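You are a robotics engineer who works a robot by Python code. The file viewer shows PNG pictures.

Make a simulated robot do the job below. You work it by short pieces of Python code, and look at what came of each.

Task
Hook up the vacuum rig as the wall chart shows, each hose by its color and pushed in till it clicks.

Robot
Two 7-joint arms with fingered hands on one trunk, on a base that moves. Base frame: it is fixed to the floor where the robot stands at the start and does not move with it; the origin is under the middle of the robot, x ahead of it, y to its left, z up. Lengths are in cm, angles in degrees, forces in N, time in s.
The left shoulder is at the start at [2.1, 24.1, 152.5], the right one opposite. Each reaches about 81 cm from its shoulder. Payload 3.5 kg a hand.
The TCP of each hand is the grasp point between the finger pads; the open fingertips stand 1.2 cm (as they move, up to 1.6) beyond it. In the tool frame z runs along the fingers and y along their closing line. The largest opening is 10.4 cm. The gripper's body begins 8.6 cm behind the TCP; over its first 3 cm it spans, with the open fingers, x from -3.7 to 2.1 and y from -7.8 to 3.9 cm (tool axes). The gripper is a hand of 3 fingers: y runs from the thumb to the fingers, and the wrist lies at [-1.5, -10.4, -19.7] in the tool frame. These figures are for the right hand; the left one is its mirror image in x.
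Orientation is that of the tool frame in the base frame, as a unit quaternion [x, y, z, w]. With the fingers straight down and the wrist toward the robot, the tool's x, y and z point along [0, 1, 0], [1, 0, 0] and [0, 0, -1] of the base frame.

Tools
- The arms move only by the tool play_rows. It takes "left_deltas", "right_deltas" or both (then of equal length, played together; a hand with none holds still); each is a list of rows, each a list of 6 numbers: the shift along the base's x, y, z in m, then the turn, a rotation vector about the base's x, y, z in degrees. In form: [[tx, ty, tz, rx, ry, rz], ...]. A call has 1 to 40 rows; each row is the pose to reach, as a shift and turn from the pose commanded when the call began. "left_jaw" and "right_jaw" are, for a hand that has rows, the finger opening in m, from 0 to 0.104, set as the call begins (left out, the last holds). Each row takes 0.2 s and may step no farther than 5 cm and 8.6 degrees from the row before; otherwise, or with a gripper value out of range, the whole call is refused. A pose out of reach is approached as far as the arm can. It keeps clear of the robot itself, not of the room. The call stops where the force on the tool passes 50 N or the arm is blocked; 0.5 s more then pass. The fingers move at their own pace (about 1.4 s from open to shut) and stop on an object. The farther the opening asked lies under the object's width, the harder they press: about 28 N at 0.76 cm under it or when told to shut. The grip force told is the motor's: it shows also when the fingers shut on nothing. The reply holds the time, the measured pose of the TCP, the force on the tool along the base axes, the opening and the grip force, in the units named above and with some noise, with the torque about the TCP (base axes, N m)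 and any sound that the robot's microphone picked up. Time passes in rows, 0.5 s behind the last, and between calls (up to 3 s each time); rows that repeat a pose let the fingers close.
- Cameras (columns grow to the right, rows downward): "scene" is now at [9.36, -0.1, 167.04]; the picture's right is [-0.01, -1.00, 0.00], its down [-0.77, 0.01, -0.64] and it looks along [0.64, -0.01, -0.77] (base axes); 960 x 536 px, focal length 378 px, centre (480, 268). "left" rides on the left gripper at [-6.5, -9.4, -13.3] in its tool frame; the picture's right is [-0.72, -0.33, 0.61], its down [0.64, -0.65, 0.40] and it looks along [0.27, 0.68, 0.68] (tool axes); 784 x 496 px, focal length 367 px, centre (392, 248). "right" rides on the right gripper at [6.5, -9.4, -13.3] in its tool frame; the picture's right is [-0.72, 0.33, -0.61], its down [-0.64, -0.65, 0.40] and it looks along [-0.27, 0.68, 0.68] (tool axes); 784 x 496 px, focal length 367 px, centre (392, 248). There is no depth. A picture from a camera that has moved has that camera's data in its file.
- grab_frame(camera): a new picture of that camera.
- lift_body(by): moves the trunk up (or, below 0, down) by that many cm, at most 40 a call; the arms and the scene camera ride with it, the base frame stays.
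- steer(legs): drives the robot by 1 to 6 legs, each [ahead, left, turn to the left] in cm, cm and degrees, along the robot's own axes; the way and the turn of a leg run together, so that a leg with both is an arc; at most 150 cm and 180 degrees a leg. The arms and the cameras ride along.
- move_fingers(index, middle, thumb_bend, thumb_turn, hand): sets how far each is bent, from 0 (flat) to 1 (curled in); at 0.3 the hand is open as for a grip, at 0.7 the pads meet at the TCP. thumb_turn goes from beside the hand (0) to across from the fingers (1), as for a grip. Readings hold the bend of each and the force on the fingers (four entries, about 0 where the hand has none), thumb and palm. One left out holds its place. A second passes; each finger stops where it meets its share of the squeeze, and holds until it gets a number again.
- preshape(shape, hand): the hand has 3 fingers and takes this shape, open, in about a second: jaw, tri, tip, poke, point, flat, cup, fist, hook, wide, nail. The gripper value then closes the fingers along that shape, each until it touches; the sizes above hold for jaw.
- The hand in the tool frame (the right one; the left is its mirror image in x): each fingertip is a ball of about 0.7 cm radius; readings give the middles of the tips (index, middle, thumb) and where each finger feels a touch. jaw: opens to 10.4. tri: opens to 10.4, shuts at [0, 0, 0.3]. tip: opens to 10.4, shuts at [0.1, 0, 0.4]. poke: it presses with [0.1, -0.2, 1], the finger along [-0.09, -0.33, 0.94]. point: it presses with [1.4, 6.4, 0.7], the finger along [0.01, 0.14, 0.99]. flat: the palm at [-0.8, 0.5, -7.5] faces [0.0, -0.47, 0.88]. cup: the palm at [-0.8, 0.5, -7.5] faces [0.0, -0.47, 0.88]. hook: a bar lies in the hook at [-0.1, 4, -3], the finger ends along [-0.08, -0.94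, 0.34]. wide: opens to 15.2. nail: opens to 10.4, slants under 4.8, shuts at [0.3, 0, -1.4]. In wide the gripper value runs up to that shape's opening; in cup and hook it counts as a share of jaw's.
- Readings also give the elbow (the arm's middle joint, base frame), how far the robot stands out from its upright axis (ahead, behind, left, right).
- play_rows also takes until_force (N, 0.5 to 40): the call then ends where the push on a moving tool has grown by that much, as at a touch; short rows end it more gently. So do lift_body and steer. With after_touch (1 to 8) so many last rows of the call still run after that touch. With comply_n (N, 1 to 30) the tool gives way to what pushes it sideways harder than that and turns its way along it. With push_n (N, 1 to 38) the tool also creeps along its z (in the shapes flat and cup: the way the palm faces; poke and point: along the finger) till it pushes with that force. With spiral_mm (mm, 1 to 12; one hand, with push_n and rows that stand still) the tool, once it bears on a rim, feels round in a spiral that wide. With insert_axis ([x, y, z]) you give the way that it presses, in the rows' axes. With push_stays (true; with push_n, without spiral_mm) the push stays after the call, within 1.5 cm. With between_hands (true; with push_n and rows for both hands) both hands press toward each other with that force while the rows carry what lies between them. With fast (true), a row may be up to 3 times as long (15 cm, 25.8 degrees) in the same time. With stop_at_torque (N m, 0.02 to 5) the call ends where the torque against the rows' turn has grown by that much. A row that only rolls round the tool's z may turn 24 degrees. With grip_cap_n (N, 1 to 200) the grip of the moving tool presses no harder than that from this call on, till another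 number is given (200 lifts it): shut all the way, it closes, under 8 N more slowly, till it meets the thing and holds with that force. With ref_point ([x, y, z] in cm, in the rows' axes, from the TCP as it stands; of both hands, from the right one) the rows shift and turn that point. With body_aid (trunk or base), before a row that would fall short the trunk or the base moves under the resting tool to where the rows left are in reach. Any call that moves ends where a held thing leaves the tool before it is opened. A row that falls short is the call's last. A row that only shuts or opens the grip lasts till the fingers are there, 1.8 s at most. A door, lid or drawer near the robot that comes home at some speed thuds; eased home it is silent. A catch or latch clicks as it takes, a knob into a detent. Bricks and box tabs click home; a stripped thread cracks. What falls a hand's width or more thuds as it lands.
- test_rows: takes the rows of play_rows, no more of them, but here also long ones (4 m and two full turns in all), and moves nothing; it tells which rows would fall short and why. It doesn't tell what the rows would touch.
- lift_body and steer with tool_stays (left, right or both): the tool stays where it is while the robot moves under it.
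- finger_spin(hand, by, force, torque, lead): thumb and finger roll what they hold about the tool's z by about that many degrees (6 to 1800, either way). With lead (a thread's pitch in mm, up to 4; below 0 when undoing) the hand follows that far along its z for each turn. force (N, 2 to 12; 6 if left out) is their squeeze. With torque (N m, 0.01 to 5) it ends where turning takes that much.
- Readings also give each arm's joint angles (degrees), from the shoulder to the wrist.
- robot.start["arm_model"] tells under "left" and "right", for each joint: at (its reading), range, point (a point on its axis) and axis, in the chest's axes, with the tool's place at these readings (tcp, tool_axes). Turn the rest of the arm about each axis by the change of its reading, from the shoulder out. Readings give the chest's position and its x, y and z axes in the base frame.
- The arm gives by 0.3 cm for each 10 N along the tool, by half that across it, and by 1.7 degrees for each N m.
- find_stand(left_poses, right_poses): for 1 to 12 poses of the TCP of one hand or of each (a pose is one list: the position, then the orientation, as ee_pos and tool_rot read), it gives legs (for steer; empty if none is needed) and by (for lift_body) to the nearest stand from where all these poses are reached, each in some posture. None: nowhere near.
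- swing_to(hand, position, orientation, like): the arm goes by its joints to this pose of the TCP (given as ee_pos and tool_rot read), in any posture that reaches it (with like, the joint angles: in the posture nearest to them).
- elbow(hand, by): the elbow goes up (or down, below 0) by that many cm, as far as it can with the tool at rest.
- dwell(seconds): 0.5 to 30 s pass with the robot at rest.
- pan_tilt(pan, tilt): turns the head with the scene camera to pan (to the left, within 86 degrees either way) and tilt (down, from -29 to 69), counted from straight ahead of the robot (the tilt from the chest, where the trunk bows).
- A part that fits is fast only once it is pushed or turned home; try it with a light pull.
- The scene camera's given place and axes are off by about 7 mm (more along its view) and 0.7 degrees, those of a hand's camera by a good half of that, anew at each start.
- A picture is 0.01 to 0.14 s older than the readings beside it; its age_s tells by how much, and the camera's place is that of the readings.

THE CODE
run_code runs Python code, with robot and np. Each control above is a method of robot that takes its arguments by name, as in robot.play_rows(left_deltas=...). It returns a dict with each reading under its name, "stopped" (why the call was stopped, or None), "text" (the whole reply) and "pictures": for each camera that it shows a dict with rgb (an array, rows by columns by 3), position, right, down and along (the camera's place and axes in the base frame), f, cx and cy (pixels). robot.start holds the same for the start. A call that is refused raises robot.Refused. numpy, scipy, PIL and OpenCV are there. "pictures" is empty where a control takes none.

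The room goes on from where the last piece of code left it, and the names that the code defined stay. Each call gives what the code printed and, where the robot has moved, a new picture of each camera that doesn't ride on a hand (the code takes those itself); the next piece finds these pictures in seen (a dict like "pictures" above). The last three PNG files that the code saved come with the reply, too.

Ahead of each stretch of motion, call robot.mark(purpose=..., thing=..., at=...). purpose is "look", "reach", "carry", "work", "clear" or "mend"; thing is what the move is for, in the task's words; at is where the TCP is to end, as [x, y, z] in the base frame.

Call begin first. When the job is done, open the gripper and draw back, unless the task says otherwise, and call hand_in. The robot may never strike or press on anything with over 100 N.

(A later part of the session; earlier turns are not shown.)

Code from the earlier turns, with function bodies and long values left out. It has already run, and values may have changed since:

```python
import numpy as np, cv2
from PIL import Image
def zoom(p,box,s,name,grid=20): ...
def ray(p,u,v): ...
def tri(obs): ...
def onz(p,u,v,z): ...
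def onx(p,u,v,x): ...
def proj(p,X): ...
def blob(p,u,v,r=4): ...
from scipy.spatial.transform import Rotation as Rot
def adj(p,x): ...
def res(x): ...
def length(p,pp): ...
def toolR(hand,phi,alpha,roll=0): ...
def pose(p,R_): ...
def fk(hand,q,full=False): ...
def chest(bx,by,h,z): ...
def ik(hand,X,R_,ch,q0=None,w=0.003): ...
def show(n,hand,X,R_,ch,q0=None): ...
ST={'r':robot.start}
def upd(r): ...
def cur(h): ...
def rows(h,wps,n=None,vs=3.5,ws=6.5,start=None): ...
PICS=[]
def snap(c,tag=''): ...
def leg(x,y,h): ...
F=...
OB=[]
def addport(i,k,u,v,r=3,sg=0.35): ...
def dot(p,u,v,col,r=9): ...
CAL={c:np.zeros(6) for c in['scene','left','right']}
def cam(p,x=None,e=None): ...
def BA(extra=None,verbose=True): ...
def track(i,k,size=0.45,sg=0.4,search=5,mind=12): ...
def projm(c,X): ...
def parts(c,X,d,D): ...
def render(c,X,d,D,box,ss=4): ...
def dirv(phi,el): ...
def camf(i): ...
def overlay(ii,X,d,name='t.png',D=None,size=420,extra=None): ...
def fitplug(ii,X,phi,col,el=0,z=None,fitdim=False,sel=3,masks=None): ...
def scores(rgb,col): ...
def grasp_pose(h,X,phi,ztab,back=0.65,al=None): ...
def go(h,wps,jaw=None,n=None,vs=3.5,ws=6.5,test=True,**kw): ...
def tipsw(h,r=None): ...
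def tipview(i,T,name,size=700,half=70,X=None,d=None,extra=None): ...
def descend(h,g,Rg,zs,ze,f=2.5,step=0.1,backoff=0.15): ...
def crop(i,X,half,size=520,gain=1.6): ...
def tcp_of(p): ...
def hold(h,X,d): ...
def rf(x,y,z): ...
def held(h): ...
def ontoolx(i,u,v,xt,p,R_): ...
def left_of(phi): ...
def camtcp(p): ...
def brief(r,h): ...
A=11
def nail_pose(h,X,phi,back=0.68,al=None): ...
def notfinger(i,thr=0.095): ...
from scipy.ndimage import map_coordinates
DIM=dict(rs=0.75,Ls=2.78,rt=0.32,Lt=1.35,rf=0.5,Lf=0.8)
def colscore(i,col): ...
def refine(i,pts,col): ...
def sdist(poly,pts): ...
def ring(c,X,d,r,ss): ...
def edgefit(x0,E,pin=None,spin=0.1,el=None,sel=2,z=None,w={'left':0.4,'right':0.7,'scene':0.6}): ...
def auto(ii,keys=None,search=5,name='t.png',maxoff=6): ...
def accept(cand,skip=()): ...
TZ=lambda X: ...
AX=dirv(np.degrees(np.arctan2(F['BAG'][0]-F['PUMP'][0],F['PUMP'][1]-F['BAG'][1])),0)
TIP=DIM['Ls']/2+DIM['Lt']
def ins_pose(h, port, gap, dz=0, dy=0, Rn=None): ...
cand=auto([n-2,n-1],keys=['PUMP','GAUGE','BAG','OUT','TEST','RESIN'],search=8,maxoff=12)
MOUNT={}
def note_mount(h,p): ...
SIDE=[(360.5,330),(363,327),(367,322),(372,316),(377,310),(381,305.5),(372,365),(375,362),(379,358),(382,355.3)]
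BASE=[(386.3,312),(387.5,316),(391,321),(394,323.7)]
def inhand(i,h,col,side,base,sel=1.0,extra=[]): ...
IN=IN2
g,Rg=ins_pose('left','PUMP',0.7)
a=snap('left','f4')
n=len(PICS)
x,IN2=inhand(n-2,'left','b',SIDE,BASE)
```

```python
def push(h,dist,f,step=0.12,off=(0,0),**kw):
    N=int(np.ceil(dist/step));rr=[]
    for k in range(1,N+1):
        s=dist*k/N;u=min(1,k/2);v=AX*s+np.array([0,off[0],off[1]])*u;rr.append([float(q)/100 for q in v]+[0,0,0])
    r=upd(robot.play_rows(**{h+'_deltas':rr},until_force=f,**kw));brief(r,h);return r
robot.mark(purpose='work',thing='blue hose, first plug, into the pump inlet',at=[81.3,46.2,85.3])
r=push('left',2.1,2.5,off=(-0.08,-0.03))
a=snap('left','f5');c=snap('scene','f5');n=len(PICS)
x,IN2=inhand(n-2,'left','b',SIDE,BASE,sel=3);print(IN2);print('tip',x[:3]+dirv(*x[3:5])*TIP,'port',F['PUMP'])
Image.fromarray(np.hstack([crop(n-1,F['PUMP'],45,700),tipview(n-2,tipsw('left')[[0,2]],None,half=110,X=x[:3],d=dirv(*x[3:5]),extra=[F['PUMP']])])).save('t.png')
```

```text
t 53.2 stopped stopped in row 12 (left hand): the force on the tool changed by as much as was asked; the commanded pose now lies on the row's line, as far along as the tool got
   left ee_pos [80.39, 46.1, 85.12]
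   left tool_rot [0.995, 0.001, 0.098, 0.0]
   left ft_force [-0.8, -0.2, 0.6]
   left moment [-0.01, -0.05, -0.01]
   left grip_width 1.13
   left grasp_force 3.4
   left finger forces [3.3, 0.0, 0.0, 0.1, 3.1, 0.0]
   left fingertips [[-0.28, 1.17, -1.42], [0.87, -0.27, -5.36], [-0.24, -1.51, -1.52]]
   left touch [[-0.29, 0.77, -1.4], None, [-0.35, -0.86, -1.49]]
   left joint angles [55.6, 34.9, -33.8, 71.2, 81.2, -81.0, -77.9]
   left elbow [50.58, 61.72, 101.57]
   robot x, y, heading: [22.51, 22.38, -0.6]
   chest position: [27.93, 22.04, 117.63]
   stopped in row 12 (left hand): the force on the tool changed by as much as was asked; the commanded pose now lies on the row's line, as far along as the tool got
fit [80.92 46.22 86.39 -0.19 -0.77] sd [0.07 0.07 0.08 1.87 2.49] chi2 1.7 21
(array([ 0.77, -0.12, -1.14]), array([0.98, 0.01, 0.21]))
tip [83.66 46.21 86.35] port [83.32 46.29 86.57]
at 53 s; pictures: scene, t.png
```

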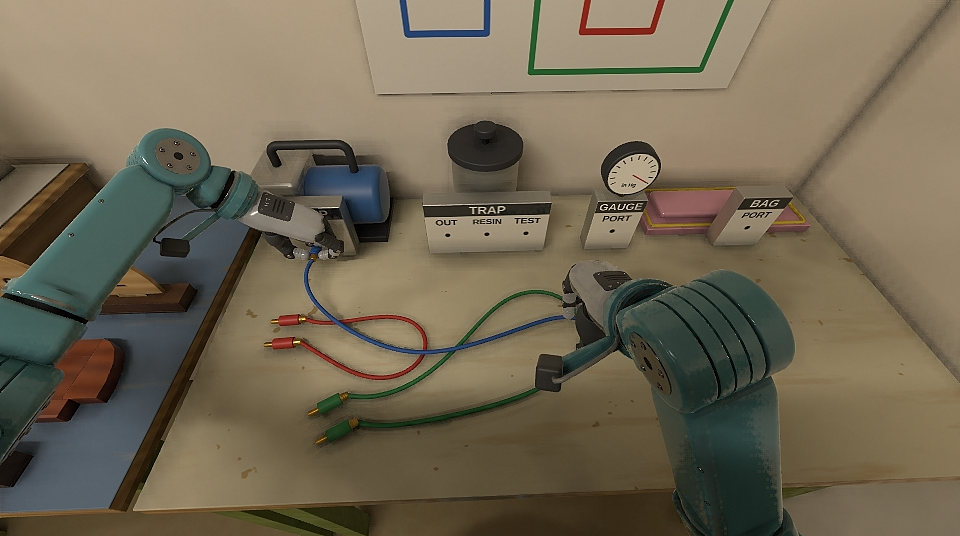

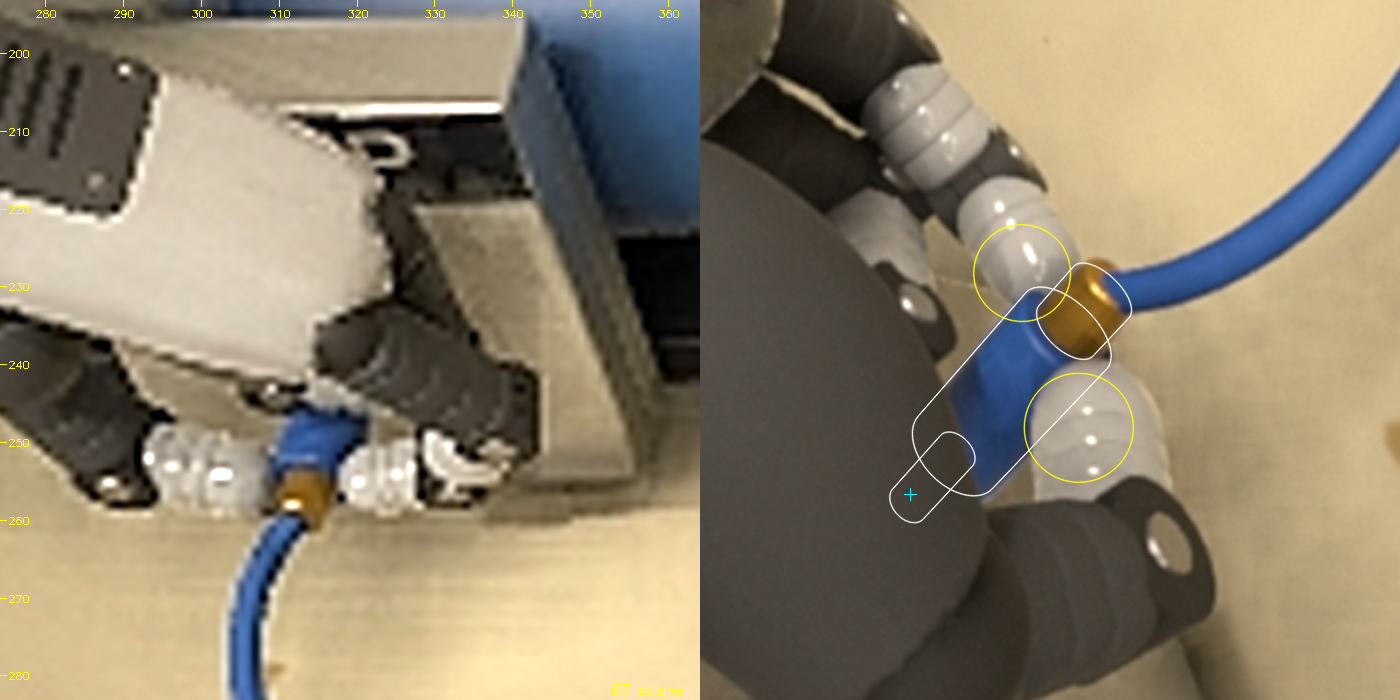

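```python
xr=fitplug([62],[65.6,48.4,82.87],95,'r',z=82.87,sel=0.1);print(xr)
xr2=fitplug([62,64],[69.3,48.4,82.87],95,'r',z=82.87,sel=0.1);print(xr2)
overlay([62,63],xr[:3],dirv(*xr[3:5]),'o.png',size=700)
overlay([62,64],xr2[:3],dirv(*xr2[3:5]),'t.png',size=700)
Image.fromarray(PICS[66]['rgb']).save('l.png')
cand=auto([64,66],keys=['OUT','RESIN','TEST','GAUGE'],name='x.png')
```

```text
[66.23 48.43 82.87 93.92  0.03]
[ 69.99  48.73  82.82 101.62   0.06]
64 left OUT [284.4 166.9] (19.6, array([-0.7,  1.2]), 8)
64 left RESIN [276.5 134.8] (17.5, array([-0.6,  1.1]), 7)
64 left TEST [270.3 109.7] (12.7, array([-0.5,  1.1]), 6)
66 left OUT [290.3 156.1] (23.1, array([1.4, 0.2]), 8)
66 left RESIN [281.5 124.8] (17.7, array([1.2, 0.2]), 7)
at 53 s; pictures: t.png, l.png, x.png
```

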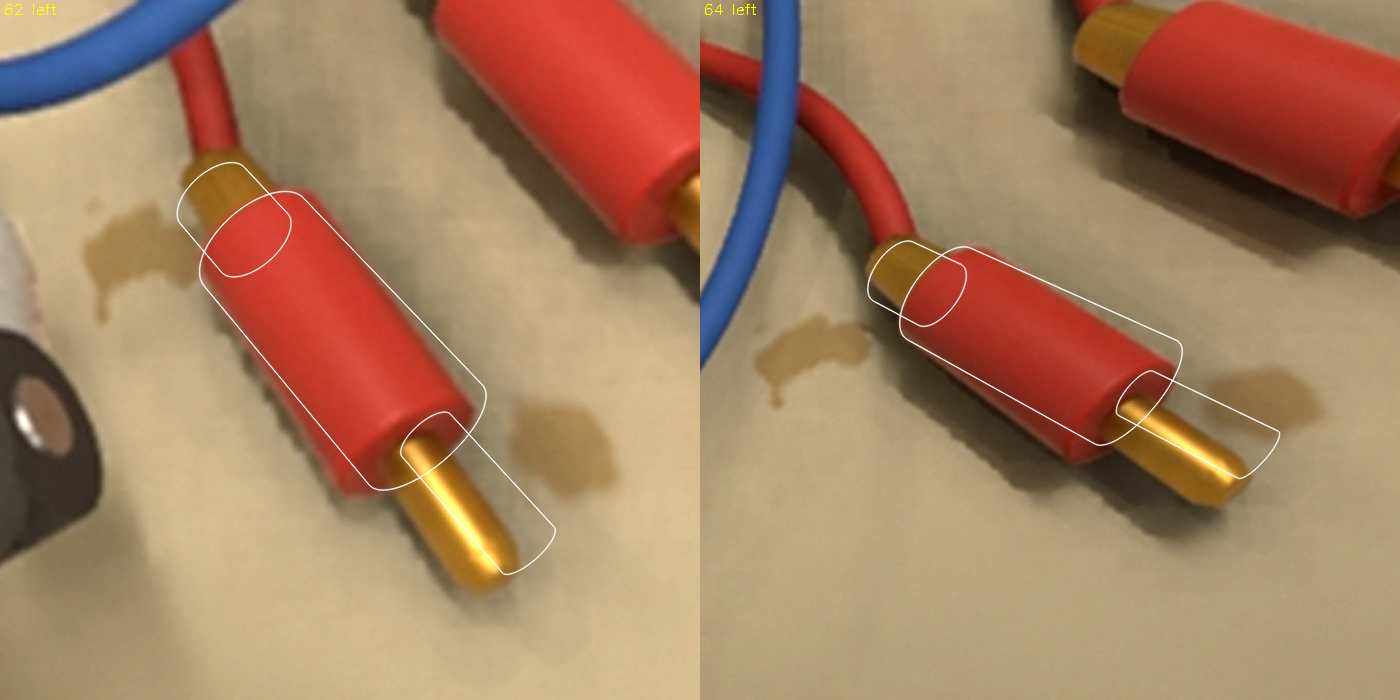

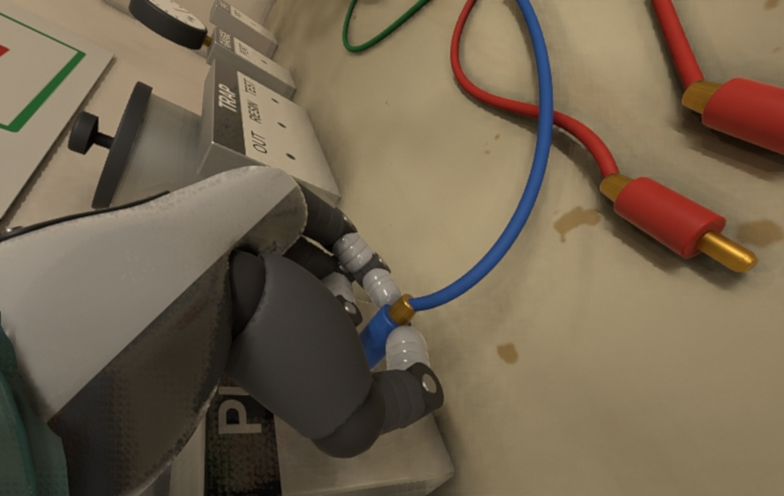

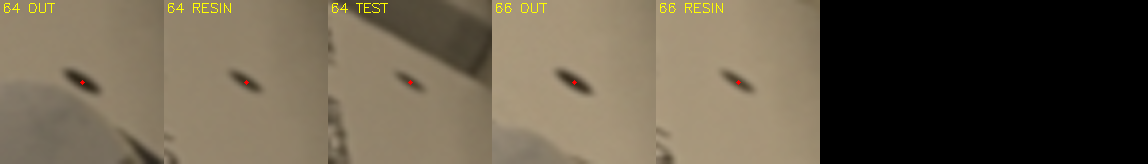

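```python
def autoedges(i,x,col,rng=5,step=4,mask=None):
    c=camf(i);h=DIM['Ls']/2;X,d=x[:3],dirv(*x[3:5]);P_=ring(c,X,d,DIM['rs'],[-h,h]);hl=cv2.convexHull(P_.astype(np.float32))[:,0].astype(float)
    hl=np.vstack([hl,hl[:1]]);L_=np.concatenate([[0],np.cumsum(np.linalg.norm(np.diff(hl,axis=0),axis=1))]);N=int(np.clip(L_[-1]/step,16,48));tt=(np.arange(N)+.5)/N*L_[-1]
    at=lambda t:np.column_stack([np.interp(t%L_[-1],L_,hl[:,k]) for k in(0,1)])
    pts=at(tt);tg=at(tt+1)-at(tt-1);nn=np.column_stack([tg[:,1],-tg[:,0]]);nn/=np.linalg.norm(nn,axis=1)[:,None];nn*=np.sign(((pts-pts.mean(0))*nn).sum(1))[:,None]
    near=(X-c['position'])@d>0
    occ=ring(c,X,d,DIM['rf']+.12,[-h,-h-1.2]) if near else ring(c,X,d,DIM['rt']+.12,[h,h+DIM['Lt']])
    ok=sdist(occ,pts)>1.0
    s=colscore(i,col);H,W=s.shape;ins=map_coordinates(s,((pts[ok]+pts.mean(0))/2)[:,::-1].T,order=1,mode='nearest');lvl=np.percentile(ins,70);out=[]
    for p_,n_ in zip(pts[ok],nn[ok]):
        if not(rng<p_[0]<W-rng-1 and rng<p_[1]<H-rng-1): continue
        t=np.arange(-rng-1.5,rng+1.51,0.1);pr=map_coordinates(s,[p_[1]+t*n_[1],p_[0]+t*n_[0]],order=1);g=pr[:-20]-pr[20:];k=g.argmax()+10
        lo,hi=pr[min(k+20,len(t)-1)],pr[max(k-20,0)]
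        if hi-lo<22 or abs(t[k])>rng: continue
        w=slice(max(k-15,0),k+15);kk=w.start+np.argmin(np.abs(pr[w]-(lo+hi)/2));q=p_+t[kk]*n_
        if mask is not None and mask[int(round(q[1]+2.5*n_[1])),int(round(q[0]+2.5*n_[0]))]<0.5: continue
        out.append(q)
    return np.array(out)
import io,contextlib
def fitE(ii,x,col,z=82.87,el=0,sel=0.5,rngs=(9,5,3,2),masks={},pin=None):
    x=np.array(x,float)
    for k,rng in enumerate(rngs):
        E=[]
        for i in ii:
            pts=autoedges(i,x,col,rng if PICS[i]['cam']!='scene' else min(rng,4),mask=masks.get(i))
            if len(pts)<4: continue
            if k>1: pts=pts[np.abs(sdist(ring(camf(i),x[:3],dirv(*x[3:5]),DIM['rs'],[-DIM['Ls']/2,DIM['Ls']/2]),pts))<2.0]
            if len(pts): E.append((i,'sleeve',pts))
        with contextlib.redirect_stdout(io.StringIO()) as f_: x=edgefit(x,E,el=el,sel=sel,z=z,pin=pin)
    print(f_.getvalue().strip(),[(e[0],len(e[2])) for e in E]);return x
xr2=fitE([62,64,66,63],[70.15,48.7,82.87,95,0],'r',z=None,sel=3)
xr=fitE([62,63,59],[66.23,48.43,82.87,94,0],'r',z=None,sel=3)
overlay([62,64,66],xr2[:3],dirv(*xr2[3:5]),'t.png',size=620)
overlay([62,63,59],xr[:3],dirv(*xr[3:5]),'o.png',size=620)
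```

```text
fit [70.05 48.82 82.84 94.21  0.65] sd [0.01 0.01 0.02 0.38 1.34] chi2 45.2 108 [(62, 40), (64, 29), (66, 25), (63, 10)]
fit [66.13 48.45 82.83 88.24  0.37] sd [0.01 0.02 0.05 0.62 1.89] chi2 33.8 52 [(62, 25), (63, 12), (59, 11)]
at 53 s; pictures: t.png, o.png
```

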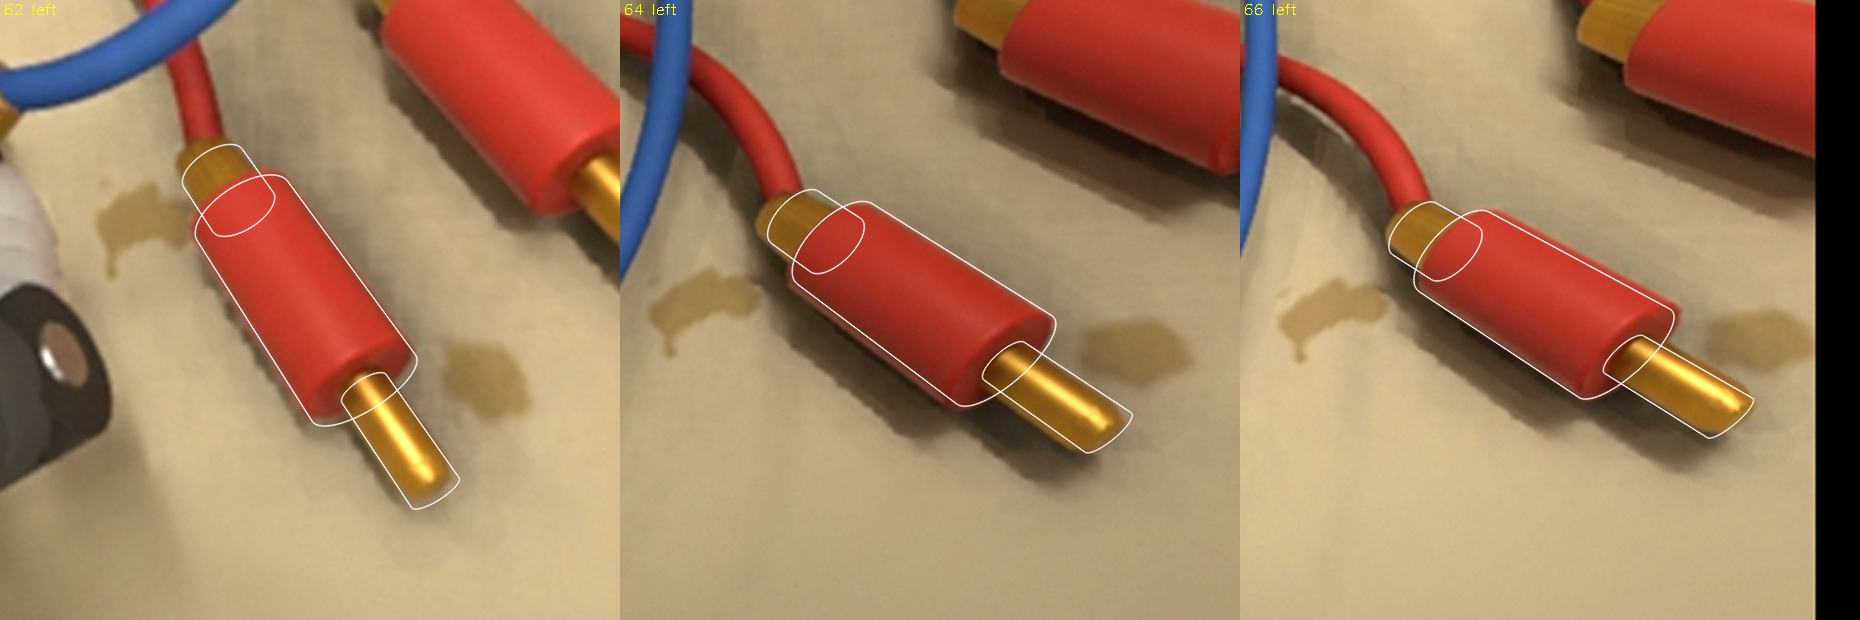

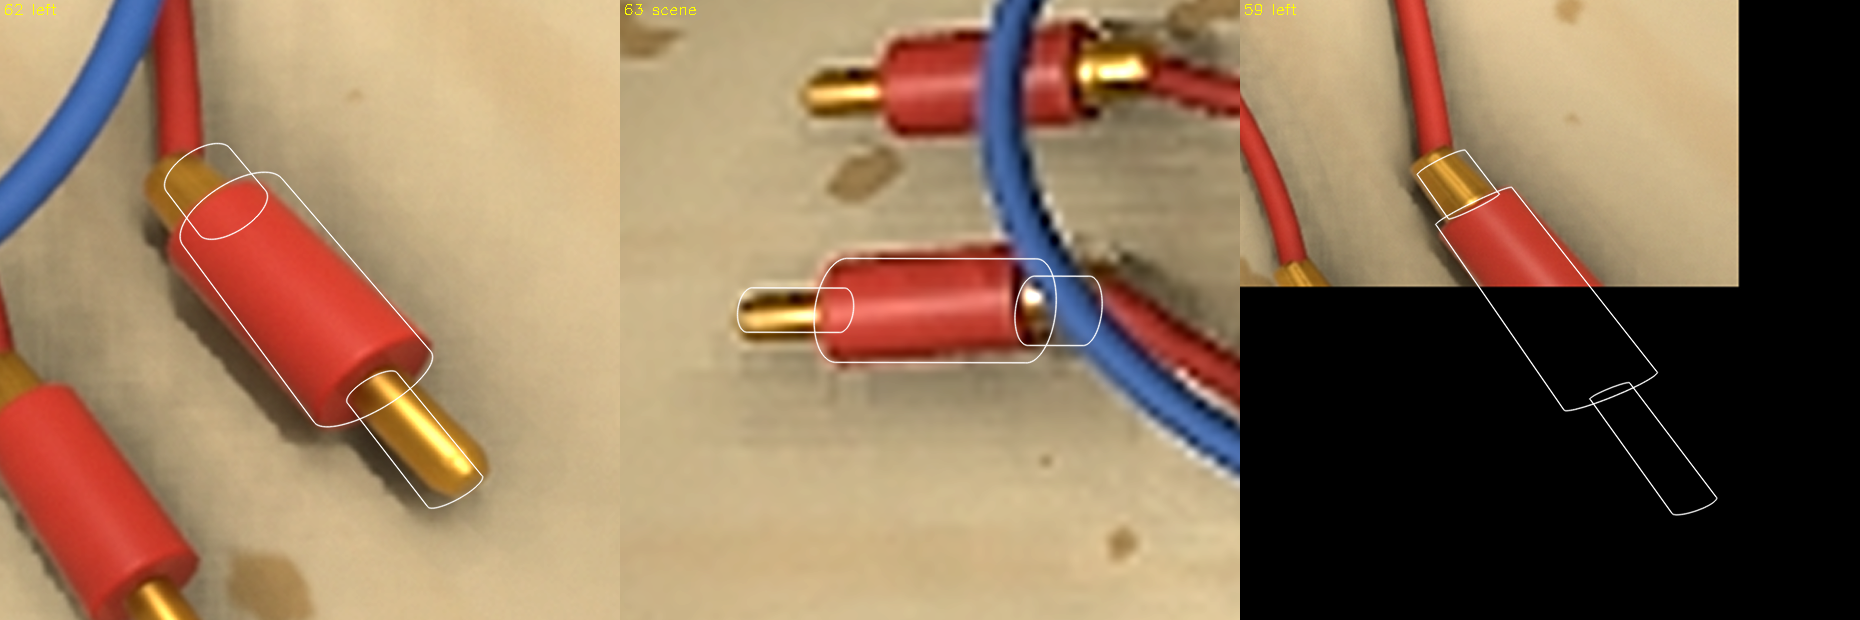

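```python
r=upd(robot.play_rows(left_deltas=[[0,0,0,0,0,0]]*3,left_jaw=0.0,grip_cap_n=16));brief(r,'left')
a=snap('left','f6');n=len(PICS);p=cur('left')[0]+[0,0,1.4]
Image.fromarray(np.hstack([crop(66,p,55),crop(n-1,p,55)])).save('t.png')
```

```text
t 54.6 stopped None
   left ee_pos [80.36, 46.08, 85.12]
   left tool_rot [0.995, 0.001, 0.098, 0.0]
   left ft_force [0.1, -0.4, -0.3]
   left moment [0.02, 0.01, -0.03]
   left grip_width 0.98
   left grasp_force 7.3
   left finger forces [7.0, 0.1, 0.1, 0.1, 6.5, 0.0]
   left fingertips [[-0.38, 1.06, -1.35], [0.91, -0.19, -5.84], [-0.24, -1.51, -1.52]]
   left touch [[-0.28, 0.57, -1.41], None, [-0.34, -0.91, -1.41]]
   left joint angles [55.6, 34.9, -33.8, 71.3, 81.2, -81.0, -77.8]
   left elbow [50.58, 61.72, 101.57]
   robot x, y, heading: [22.51, 22.38, -0.6]
   chest position: [27.93, 22.04, 117.63]
at 55 s; pictures: scene, t.png
```

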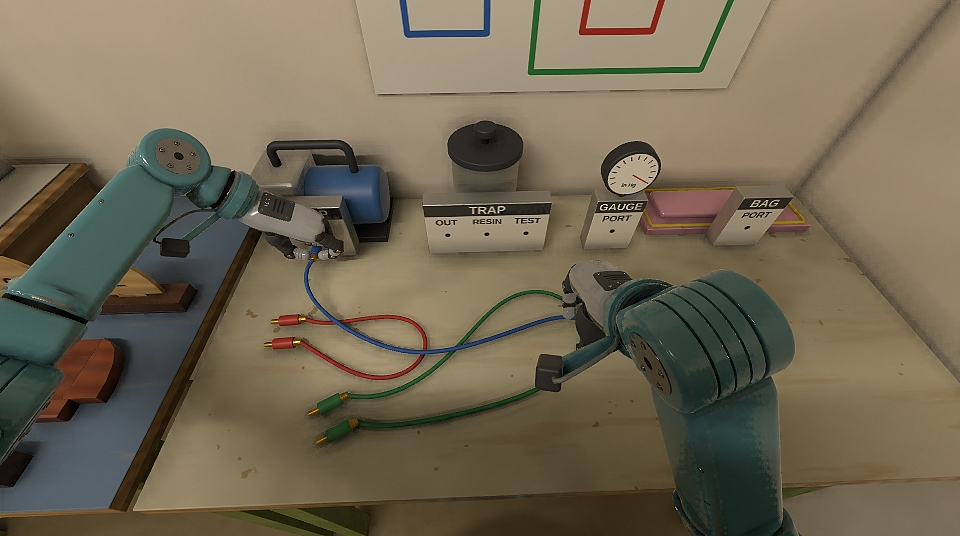

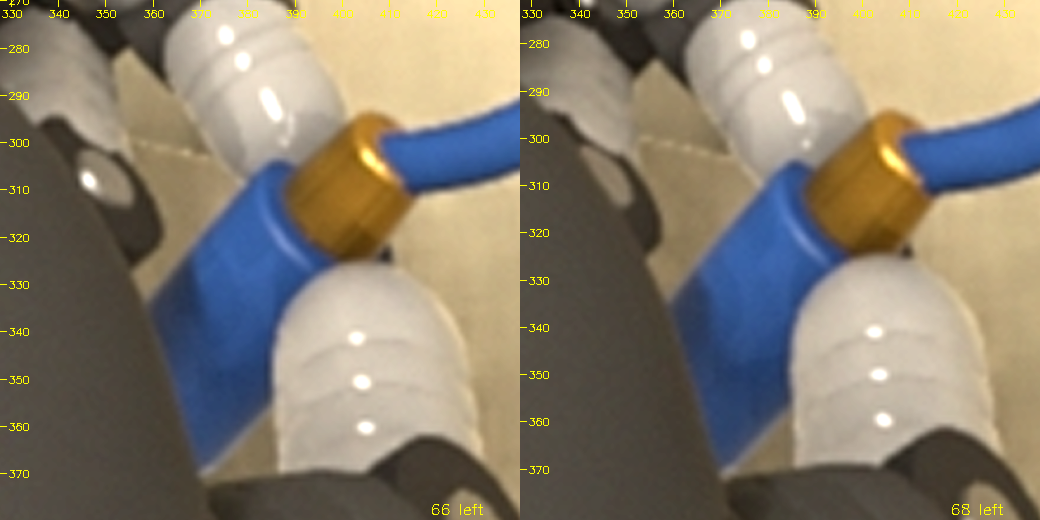

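```python
r=push('left',1.25,11,step=0.15,off=(0.06,0.08),grip_cap_n=24,left_jaw=0.0)
a=snap('left','f7');c=snap('scene','f7');n=len(PICS);p=cur('left')[0]+[0,0,1.4]
Image.fromarray(np.hstack([crop(68,p,65),crop(n-2,p,65),crop(n-1,p,35)])).save('t.png')
x,IN2=inhand(n-2,'left','b',SIDE,BASE,sel=3);print(IN2);print('tip',x[:3]+dirv(*x[3:5])*TIP,'port',F['PUMP'])
```

```text
t 57.2 stopped stopped in row 9 (left hand): the force on the tool changed by as much as was asked; the commanded pose now lies on the row's line, as far along as the tool got
   left ee_pos [81.04, 46.36, 85.08]
   left tool_rot [0.995, 0.001, 0.097, 0.0]
   left ft_force [-5.5, -0.9, 0.6]
   left moment [0.03, -0.07, 0.09]
   left grip_width 0.92
   left grasp_force 23.3
   left finger forces [21.9, 0.1, 0.1, 0.0, 21.3, 0.0]
   left fingertips [[-0.52, 1.09, -1.4], [0.92, -0.18, -5.87], [-0.28, -1.27, -1.49]]
   left touch [[-0.46, 0.71, -1.39], None, [-0.36, -0.91, -1.52]]
   left joint angles [57.0, 33.8, -34.0, 68.1, 81.1, -81.3, -79.5]
   left elbow [51.14, 61.27, 101.94]
   robot x, y, heading: [22.52, 22.38, -0.6]
   chest position: [27.9, 22.04, 117.63]
   stopped in row 9 (left hand): the force on the tool changed by as much as was asked; the commanded pose now lies on the row's line, as far along as the tool got
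fit [81.53 46.4  86.52 -2.18 -0.1 ] sd [0.07 0.07 0.08 2.06 2.72] chi2 16.4 21
(array([ 0.76, -0.04, -1.32]), array([0.98, 0.04, 0.19]))
tip [84.27 46.3  86.52] port [83.32 46.29 86.57]
at 57 s; pictures: scene, t.png
```

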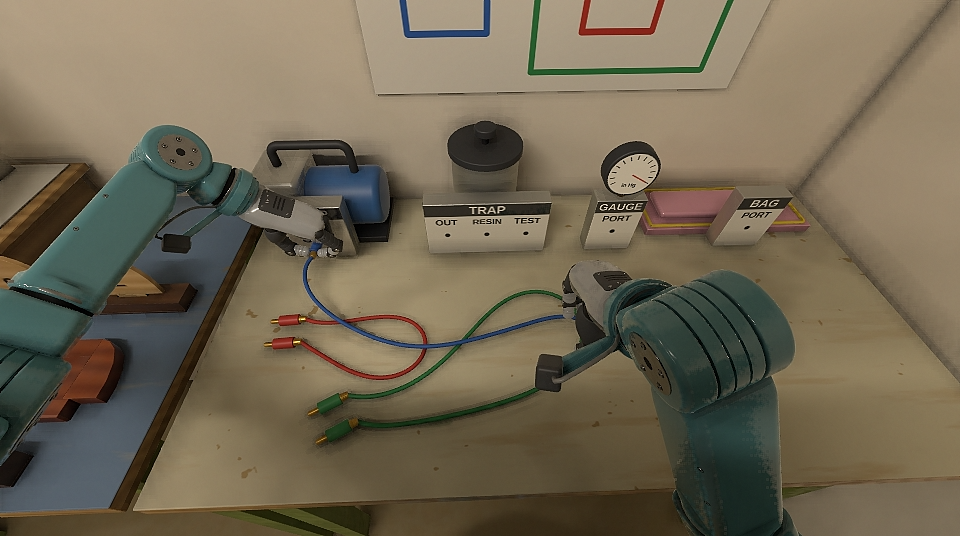

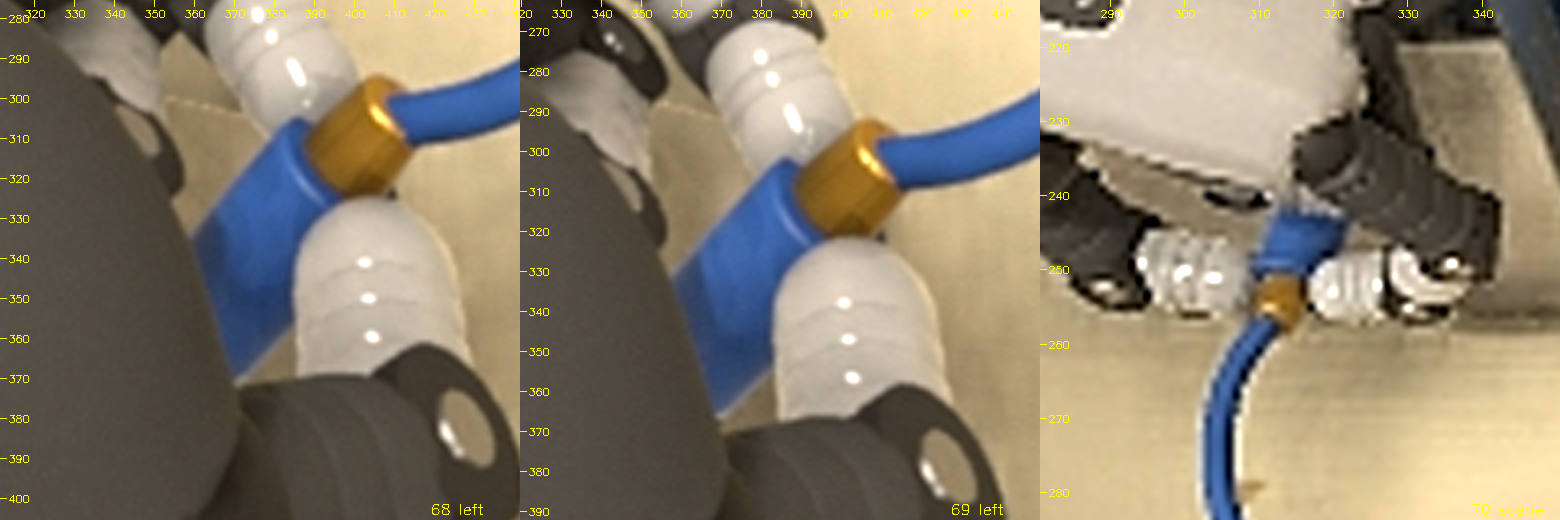

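```python
r=push('left',0.9,17,step=0.13)
a=snap('left','f8');c=snap('scene','f8');n=len(PICS);p=cur('left')[0]+[0,0,1.4]
Image.fromarray(np.hstack([crop(69,p,65),crop(n-2,p,65),crop(n-1,p,35)])).save('t.png')
x,IN2=inhand(n-2,'left','b',SIDE,BASE,sel=3);print(IN2);print('tip',x[:3]+dirv(*x[3:5])*TIP,'port',F['PUMP'])
```

```text
t 58.9 stopped None
   left ee_pos [81.73, 46.13, 85.24]
   left tool_rot [0.996, 0.001, 0.094, -0.001]
   left ft_force [-15.3, -0.6, 0.2]
   left moment [0.0, -0.19, 0.04]
   left grip_width 0.92
   left grasp_force 23.7
   left finger forces [22.6, 0.0, 0.0, 0.0, 21.5, 0.1]
   left fingertips [[-0.52, 1.09, -1.4], [0.92, -0.18, -5.87], [-0.35, -1.3, -1.48]]
   left touch [[-0.47, 0.73, -1.4], None, [-0.38, -0.95, -1.53]]
   left joint angles [58.5, 32.5, -34.4, 65.0, 80.8, -81.6, -80.8]
   left elbow [51.95, 60.52, 102.22]
   robot x, y, heading: [22.51, 22.38, -0.6]
   chest position: [27.83, 21.97, 117.61]
   heard: snap
fit [82.1  46.33 86.56 -2.61 -1.65] sd [0.08 0.07 0.08 1.9  2.59] chi2 17.8 21
(array([ 0.61, -0.2 , -1.23]), array([0.98, 0.05, 0.22]))
tip [84.84 46.21 86.48] port [83.32 46.29 86.57]
at 59 s; pictures: scene, t.png
```

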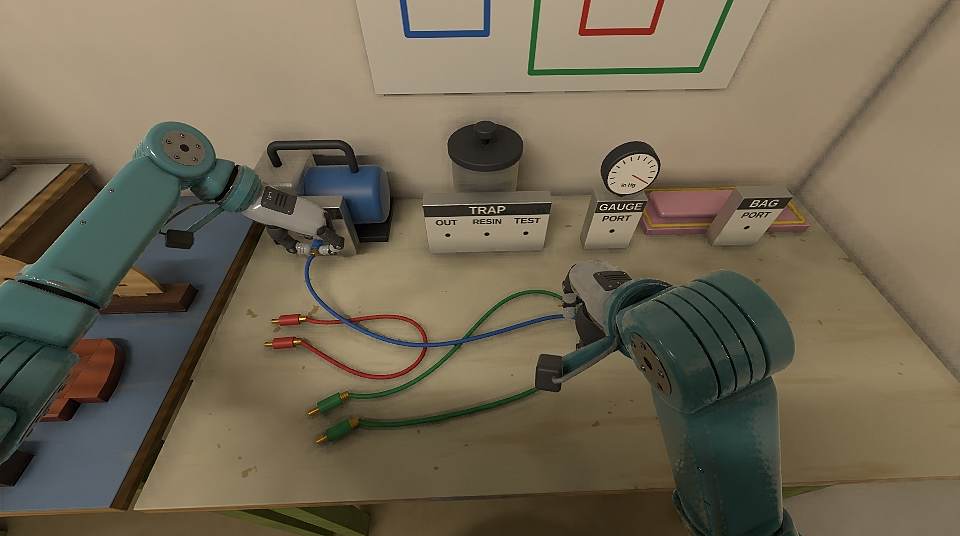

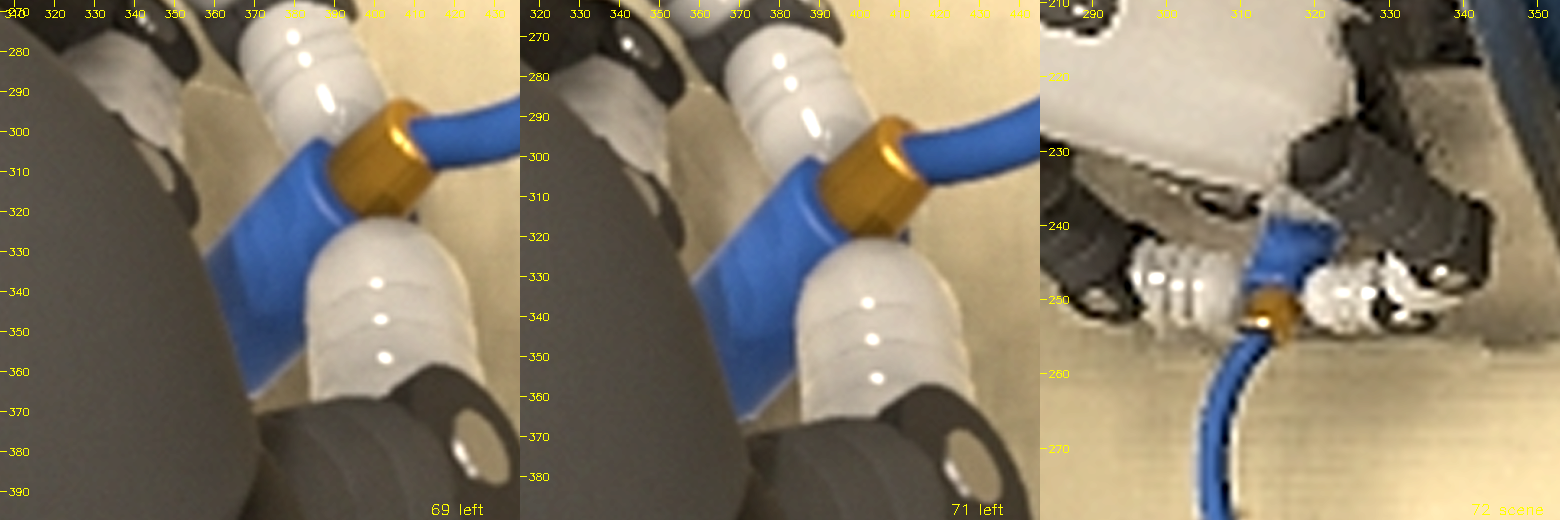

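```python
def pull(h,dist,N=3):
    rr=[[float(-dist*min(k,N)/N*q/100) for q in AX]+[0,0,0] for k in range(1,N+3)]
    r=upd(robot.play_rows(**{h+'_deltas':rr}));print('pull',r[h+'_ee_pos'],r[h+'_ft_force'],r[h+'_finger forces'],r['stopped'],[l for l in r['text'].split('\n') if 'mean' in l or 'heard' in l]);return r
robot.mark(purpose='work',thing='blue hose, first plug: light pull',at=[81.5,46.2,85.2])
r=pull('left',0.36)
```

```text
pull [81.42, 46.09, 85.24] [-7.1, -1.9, -1.0] [24.7, 0.0, 0.0, 0.1, 21.5, 0.1] None ['left_mean force: [-7.7, -2.38, -1.74]', 'right_mean force: [0.41, -0.39, -0.13]']
at 60 s; pictures: scene
```

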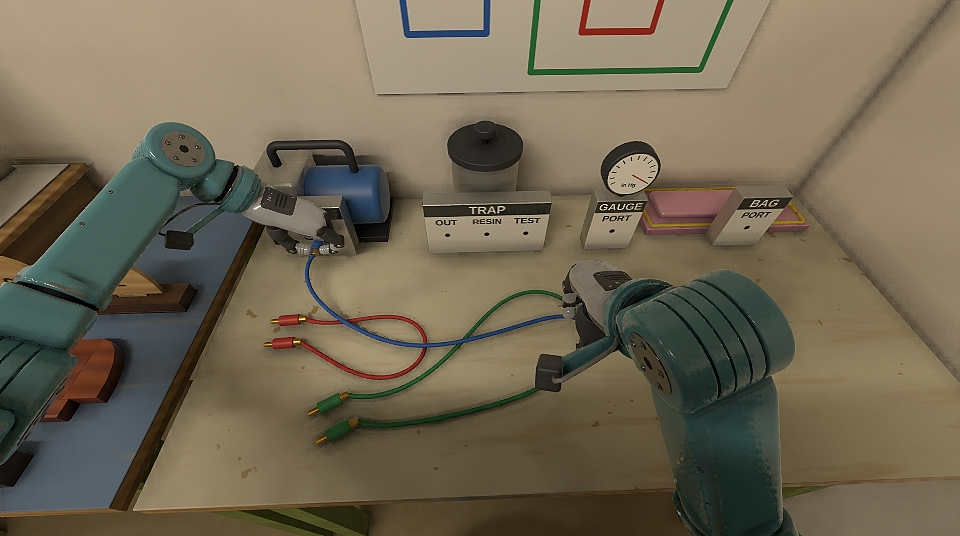

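```python
r=pull('left',0.48)
a=snap('left','f9');n=len(PICS)
x,IN2=inhand(n-1,'left','b',SIDE,BASE,sel=3);print(IN2);print('tip',x[:3]+dirv(*x[3:5])*TIP,'port',F['PUMP'])
b=snap('right','f9');Image.fromarray(b['rgb']).save('r.png')
```

```text
pull [81.33, 46.13, 85.14] [3.8, -2.4, -2.0] [23.2, 0.0, 0.0, 0.0, 20.3, 0.0] None ['left_mean force: [3.11, -2.2, -2.47]', 'right_mean force: [0.02, -0.39, -0.43]']
fit [82.02 46.21 86.6   0.34  0.22] sd [0.07 0.07 0.08 2.12 2.72] chi2 13.6 21
(array([ 0.96, -0.08, -1.3 ]), array([ 0.98, -0.01,  0.19]))
tip [84.76 46.22 86.61] port [83.32 46.29 86.57]
at 61 s; pictures: scene, r.png
```

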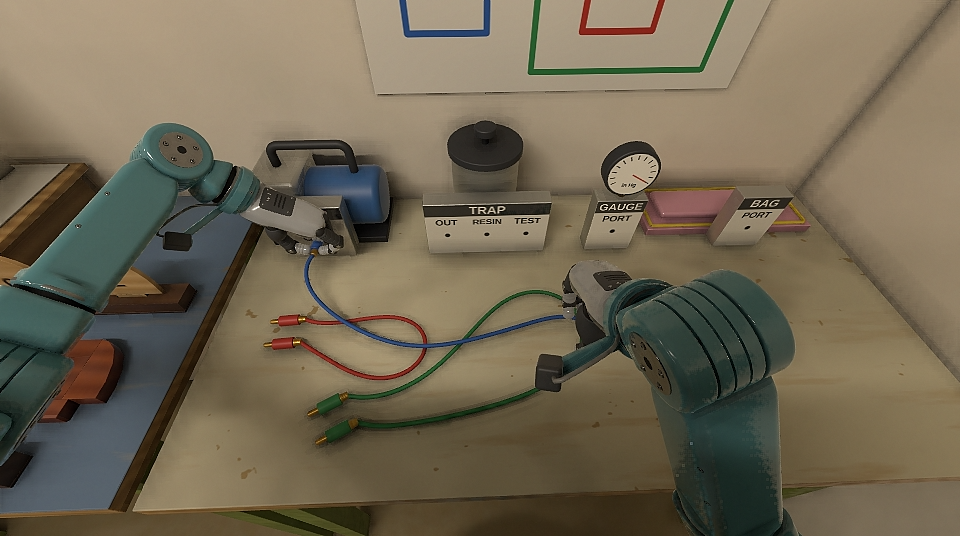

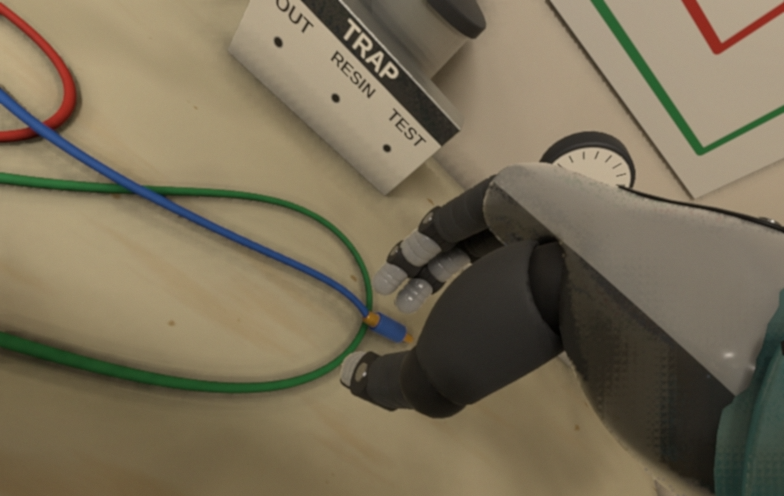

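```python
c=snap('scene','f9');n=len(PICS);ir=n-2
cand=auto([ir],keys=['OUT','RESIN','TEST'],name='x.png');accept(cand);BA(extra=TZ,verbose=False)
cb=camf(ir);a_,b_=onz(cb,410,341,82.87),onz(cb,368,317,82.87);print(a_,b_)
dd=a_-b_;xb=fitE([ir],[*((a_+b_)/2),np.degrees(np.arctan2(dd[1],dd[0])),0],'b',sel=0.5)
overlay([ir],xb[:3],dirv(*xb[3:5]),'o.png',size=800)
print('green hose',[onz(cb,u,v,82.4) for u,v in[(369,295),(368,310),(363,330),(355,345),(340,361)]])
def chest(bx,by,h,z=117.6):
    Rz=Rot.from_euler('z',h,degrees=True);return np.array([bx,by,z])+Rz.apply([5.4,0,0]),(Rz*Rot.from_euler('y',8.75,degrees=True)).as_matrix()
qn=ST['r']['left_joint angles']
for st in[(22.5,22,0),(21,10,0),(19,10,0),(20,8,-8)]:
    ch=chest(*st);print(st)
    for nme,X_,ph in[('red far',[70,48.8,81.5],94),('red hov',[70,48.8,87],94),('green near',[53.7,38.5,81.5],119),('green hov',[53.7,38.5,86],119),('resin',[81.8,18.8,85.2],0),('test',[81.8,12.3,85.2],0),('gauge',[81.9,-2.2,85.2],0)]:
        show(nme,'left',X_,toolR('left',ph,A),ch,[30,25,-20,100,30,-85,-20])
```

```text
74 right OUT [277.8  41.7] (55.5, array([-0.1,  0.2]), 8)
74 right RESIN [335.1  97.7] (54.5, array([0. , 0.3]), 7)
74 right TEST [386.5 147.9] (52.0, array([0.1, 0.3]), 7)
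[69.56  0.99 82.87] [68.81  5.47 82.87]
fit [ 69.22   3.52  82.87 -78.48  -0.  ] sd [0.06 0.09 0.05 2.94 0.5 ] chi2 0.8 26 [(74, 21)]
green hose [array([71.07,  5.94, 82.4 ]), array([69.75,  5.49, 82.4 ]), array([67.87,  5.22, 82.4 ]), array([66.34,  5.35, 82.4 ]), array([64.54,  5.96, 82.4 ])]
(22.5, 22, 0)
red far      [ 15.  16. -11. 120.  -3. -90.  14.] err 0.00 elbow [36. 54. 89.] wrist [ 60.  46. 101.]
red hov      [  22.   17.  -11.  126.   -0. -102.   13.] err 0.00 elbow [39. 54. 90.] wrist [ 60.  46. 107.]
green near   [  -2.    4.  -40.  137.  -46. -112.   42.] err 0.00 elbow [26. 46. 87.] wrist [ 46.  31. 101.]
green hov    [  -3.   -8.  -37.  141.  -56. -112.   26.] err 0.33 elbow [26. 40. 88.] wrist [ 46.  31. 106.]
resin        [ 60.  -7. -28.  56.  46. -78. -65.] err 0.00 elbow [ 55.  41. 100.] wrist [ 80.  29. 105.]
test         [ 65. -16. -27.  42.  42. -71. -66.] err 0.01 elbow [ 55.  36. 104.] wrist [ 80.  23. 105.]
gauge        [ 83. -20. -90.  32.  96. -41. -50.] err 5.47 elbow [ 56.  33. 110.] wrist [ 75.  13. 105.]
(21, 10, 0)
red far      [ 14.  25.   5. 112.  13. -82.   3.] err 0.00 elbow [34. 47. 90.] wrist [ 60.  46. 101.]
red hov      [ 20.  27.   6. 117.  16. -92.   3.] err 0.00 elbow [36. 48. 92.] wrist [ 60.  46. 107.]
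green near   [ -8.   7. -11. 141. -29. -99.  27.] err 0.97 elbow [22. 37. 88.] wrist [ 47.  31. 101.]
green hov    [   3.    7.  -13.  141.  -30. -112.   23.] err 3.38 elbow [28. 37. 87.] wrist [ 49.  30. 104.]
resin        [ 58.   6. -22.  61.  53. -85. -74.] err 0.00 elbow [ 53.  36. 100.] wrist [ 80.  29. 105.]
test         [ 60.  -1. -25.  56.  49. -81. -70.] err 0.00 elbow [ 54.  32. 100.] wrist [ 80.  23. 105.]
gauge        [ 80. -20. -56.  15.  77. -57. -72.] err 0.37 elbow [ 55.  22. 110.] wrist [ 79.   8. 105.]
(19, 10, 0)
red far      [ 18.  25.   3. 108.  13. -81.   4.] err 0.00 elbow [34. 47. 91.] wrist [ 60.  46. 101.]
red hov      [ 23.  28.   3. 113.  16. -91.   4.] err 0.00 elbow [36. 48. 92.] wrist [ 60.  46. 107.]
green near   [  -5.    8.  -10.  140.  -26. -101.   28.] err 0.00 elbow [22. 38. 88.] wrist [ 46.  31. 101.]
green hov    [   5.    7.  -11.  141.  -28. -112.   23.] err 1.91 elbow [27. 37. 87.] wrist [ 48.  31. 105.]
resin        [ 62.   4. -20.  51.  52. -83. -78.] err 0.01 elbow [ 52.  35. 102.] wrist [ 80.  29. 105.]
test         [ 65.  -4. -22.  45.  49. -78. -75.] err 0.01 elbow [ 53.  31. 103.] wrist [ 80.  23. 105.]
gauge        [ 82. -20. -62.  13.  85. -54. -74.] err 1.80 elbow [ 53.  21. 111.] wrist [ 78.   9. 105.]
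(20, 8, -8)
red far      [  6.  25.  22. 114.  17. -81.  -2.] err 0.00 elbow [34. 44. 90.] wrist [ 60.  46. 101.]
red hov      [ 11.  28.  23. 119.  19. -92.  -2.] err 0.00 elbow [36. 45. 91.] wrist [ 60.  46. 107.]
green near   [-13.   0.   7. 141. -25. -92.  21.] err 2.64 elbow [22. 32. 88.] wrist [48. 31. 99.]
green hov    [  -1.    4.    5.  141.  -26. -107.   17.] err 5.27 elbow [29. 33. 87.] wrist [ 51.  31. 103.]
resin        [ 52.  18. -16.  72.  58. -88. -71.] err 0.00 elbow [53. 36. 98.] wrist [ 80.  29. 105.]
test         [ 54.  11. -21.  69.  53. -84. -67.] err 0.00 elbow [54. 32. 98.] wrist [ 80.  23. 105.]
gauge        [ 64.  -7. -25.  48.  44. -73. -63.] err 0.01 elbow [ 56.  22. 102.] wrist [ 80.   8. 105.]
at 61 s; pictures: x.png, o.png
```

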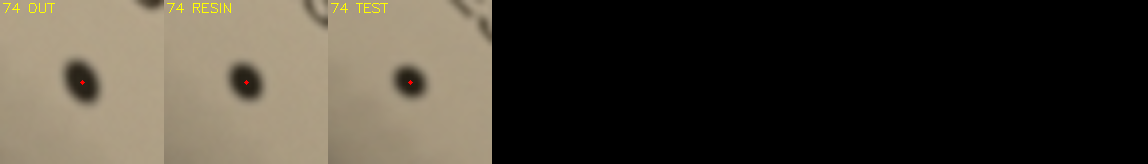

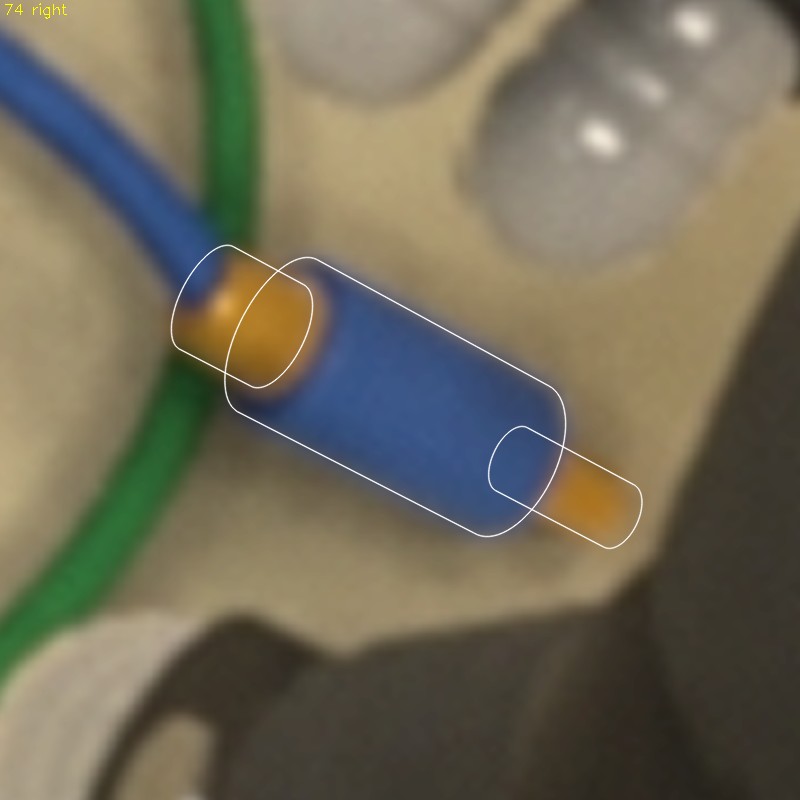

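```python
cs=camf(len(PICS)-1)
def guess(c,tip,rear):
    a_,b_=onz(c,*tip,82.87),onz(c,*rear,82.87);dd=a_-b_;return np.array([*(a_*0.47+b_*0.53),np.degrees(np.arctan2(dd[1],dd[0])),0])
gf=fitE([len(PICS)-1,62],guess(cs,(308,413),(349,395)),'g');gn=fitE([len(PICS)-1],guess(cs,(316,444),(358,423)),'g')
overlay([len(PICS)-1,62],gf[:3],dirv(*gf[3:5]),'o.png')
p,R_=cur('left');hv=np.array([gf[0]+1.0,gf[1]+1.5,88.5])
rr=rows('left',[(p+[-1.2,0,2.6],R_),(np.array([73,46,89.5]),toolR('left',25,A)),(hv,toolR('left',gf[3],A))],vs=3.2,ws=7)
rr=[[0.0012,0,0,0,0,0]]*3+rr;print(len(rr))
t=robot.test_rows(left_deltas=rr)['text'];print(t)
if t.startswith('every'):
    robot.mark(purpose='clear',thing='blue hose, first plug',at=[float(v) for v in hv])
    r=upd(robot.play_rows(left_deltas=rr,left_jaw=0.026));brief(r,'left')
    a=snap('left','g1');Image.fromarray(a['rgb']).save('l.png')
```

```text
fit [ 57.31  40.04  82.85 118.43   0.06] sd [0.02 0.04 0.03 0.98 0.49] chi2 2.6 49 [(75, 15), (62, 29)]
fit [ 53.96  38.12  82.87 118.69  -0.01] sd [0.06 0.07 0.05 4.25 0.5 ] chi2 0.3 20 [(75, 15)]
28
left hand would fall short: row 20, 21, 22, 23, 24, 25 (row 20: joint 4 at its end (1 is at the shoulder); short by 1.1 cm and 6.0 degrees; another posture of the arm reaches the last pose; with body_aid the robot looks for a place from which the rows are in reach)
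left fingertips at the last pose, as now bent (base frame): [[59.4, 41.7, 89.9], [58.1, 41.4, 94.6], [57.3, 40.6, 90.1]]
at 61 s; pictures: scene, o.png
```

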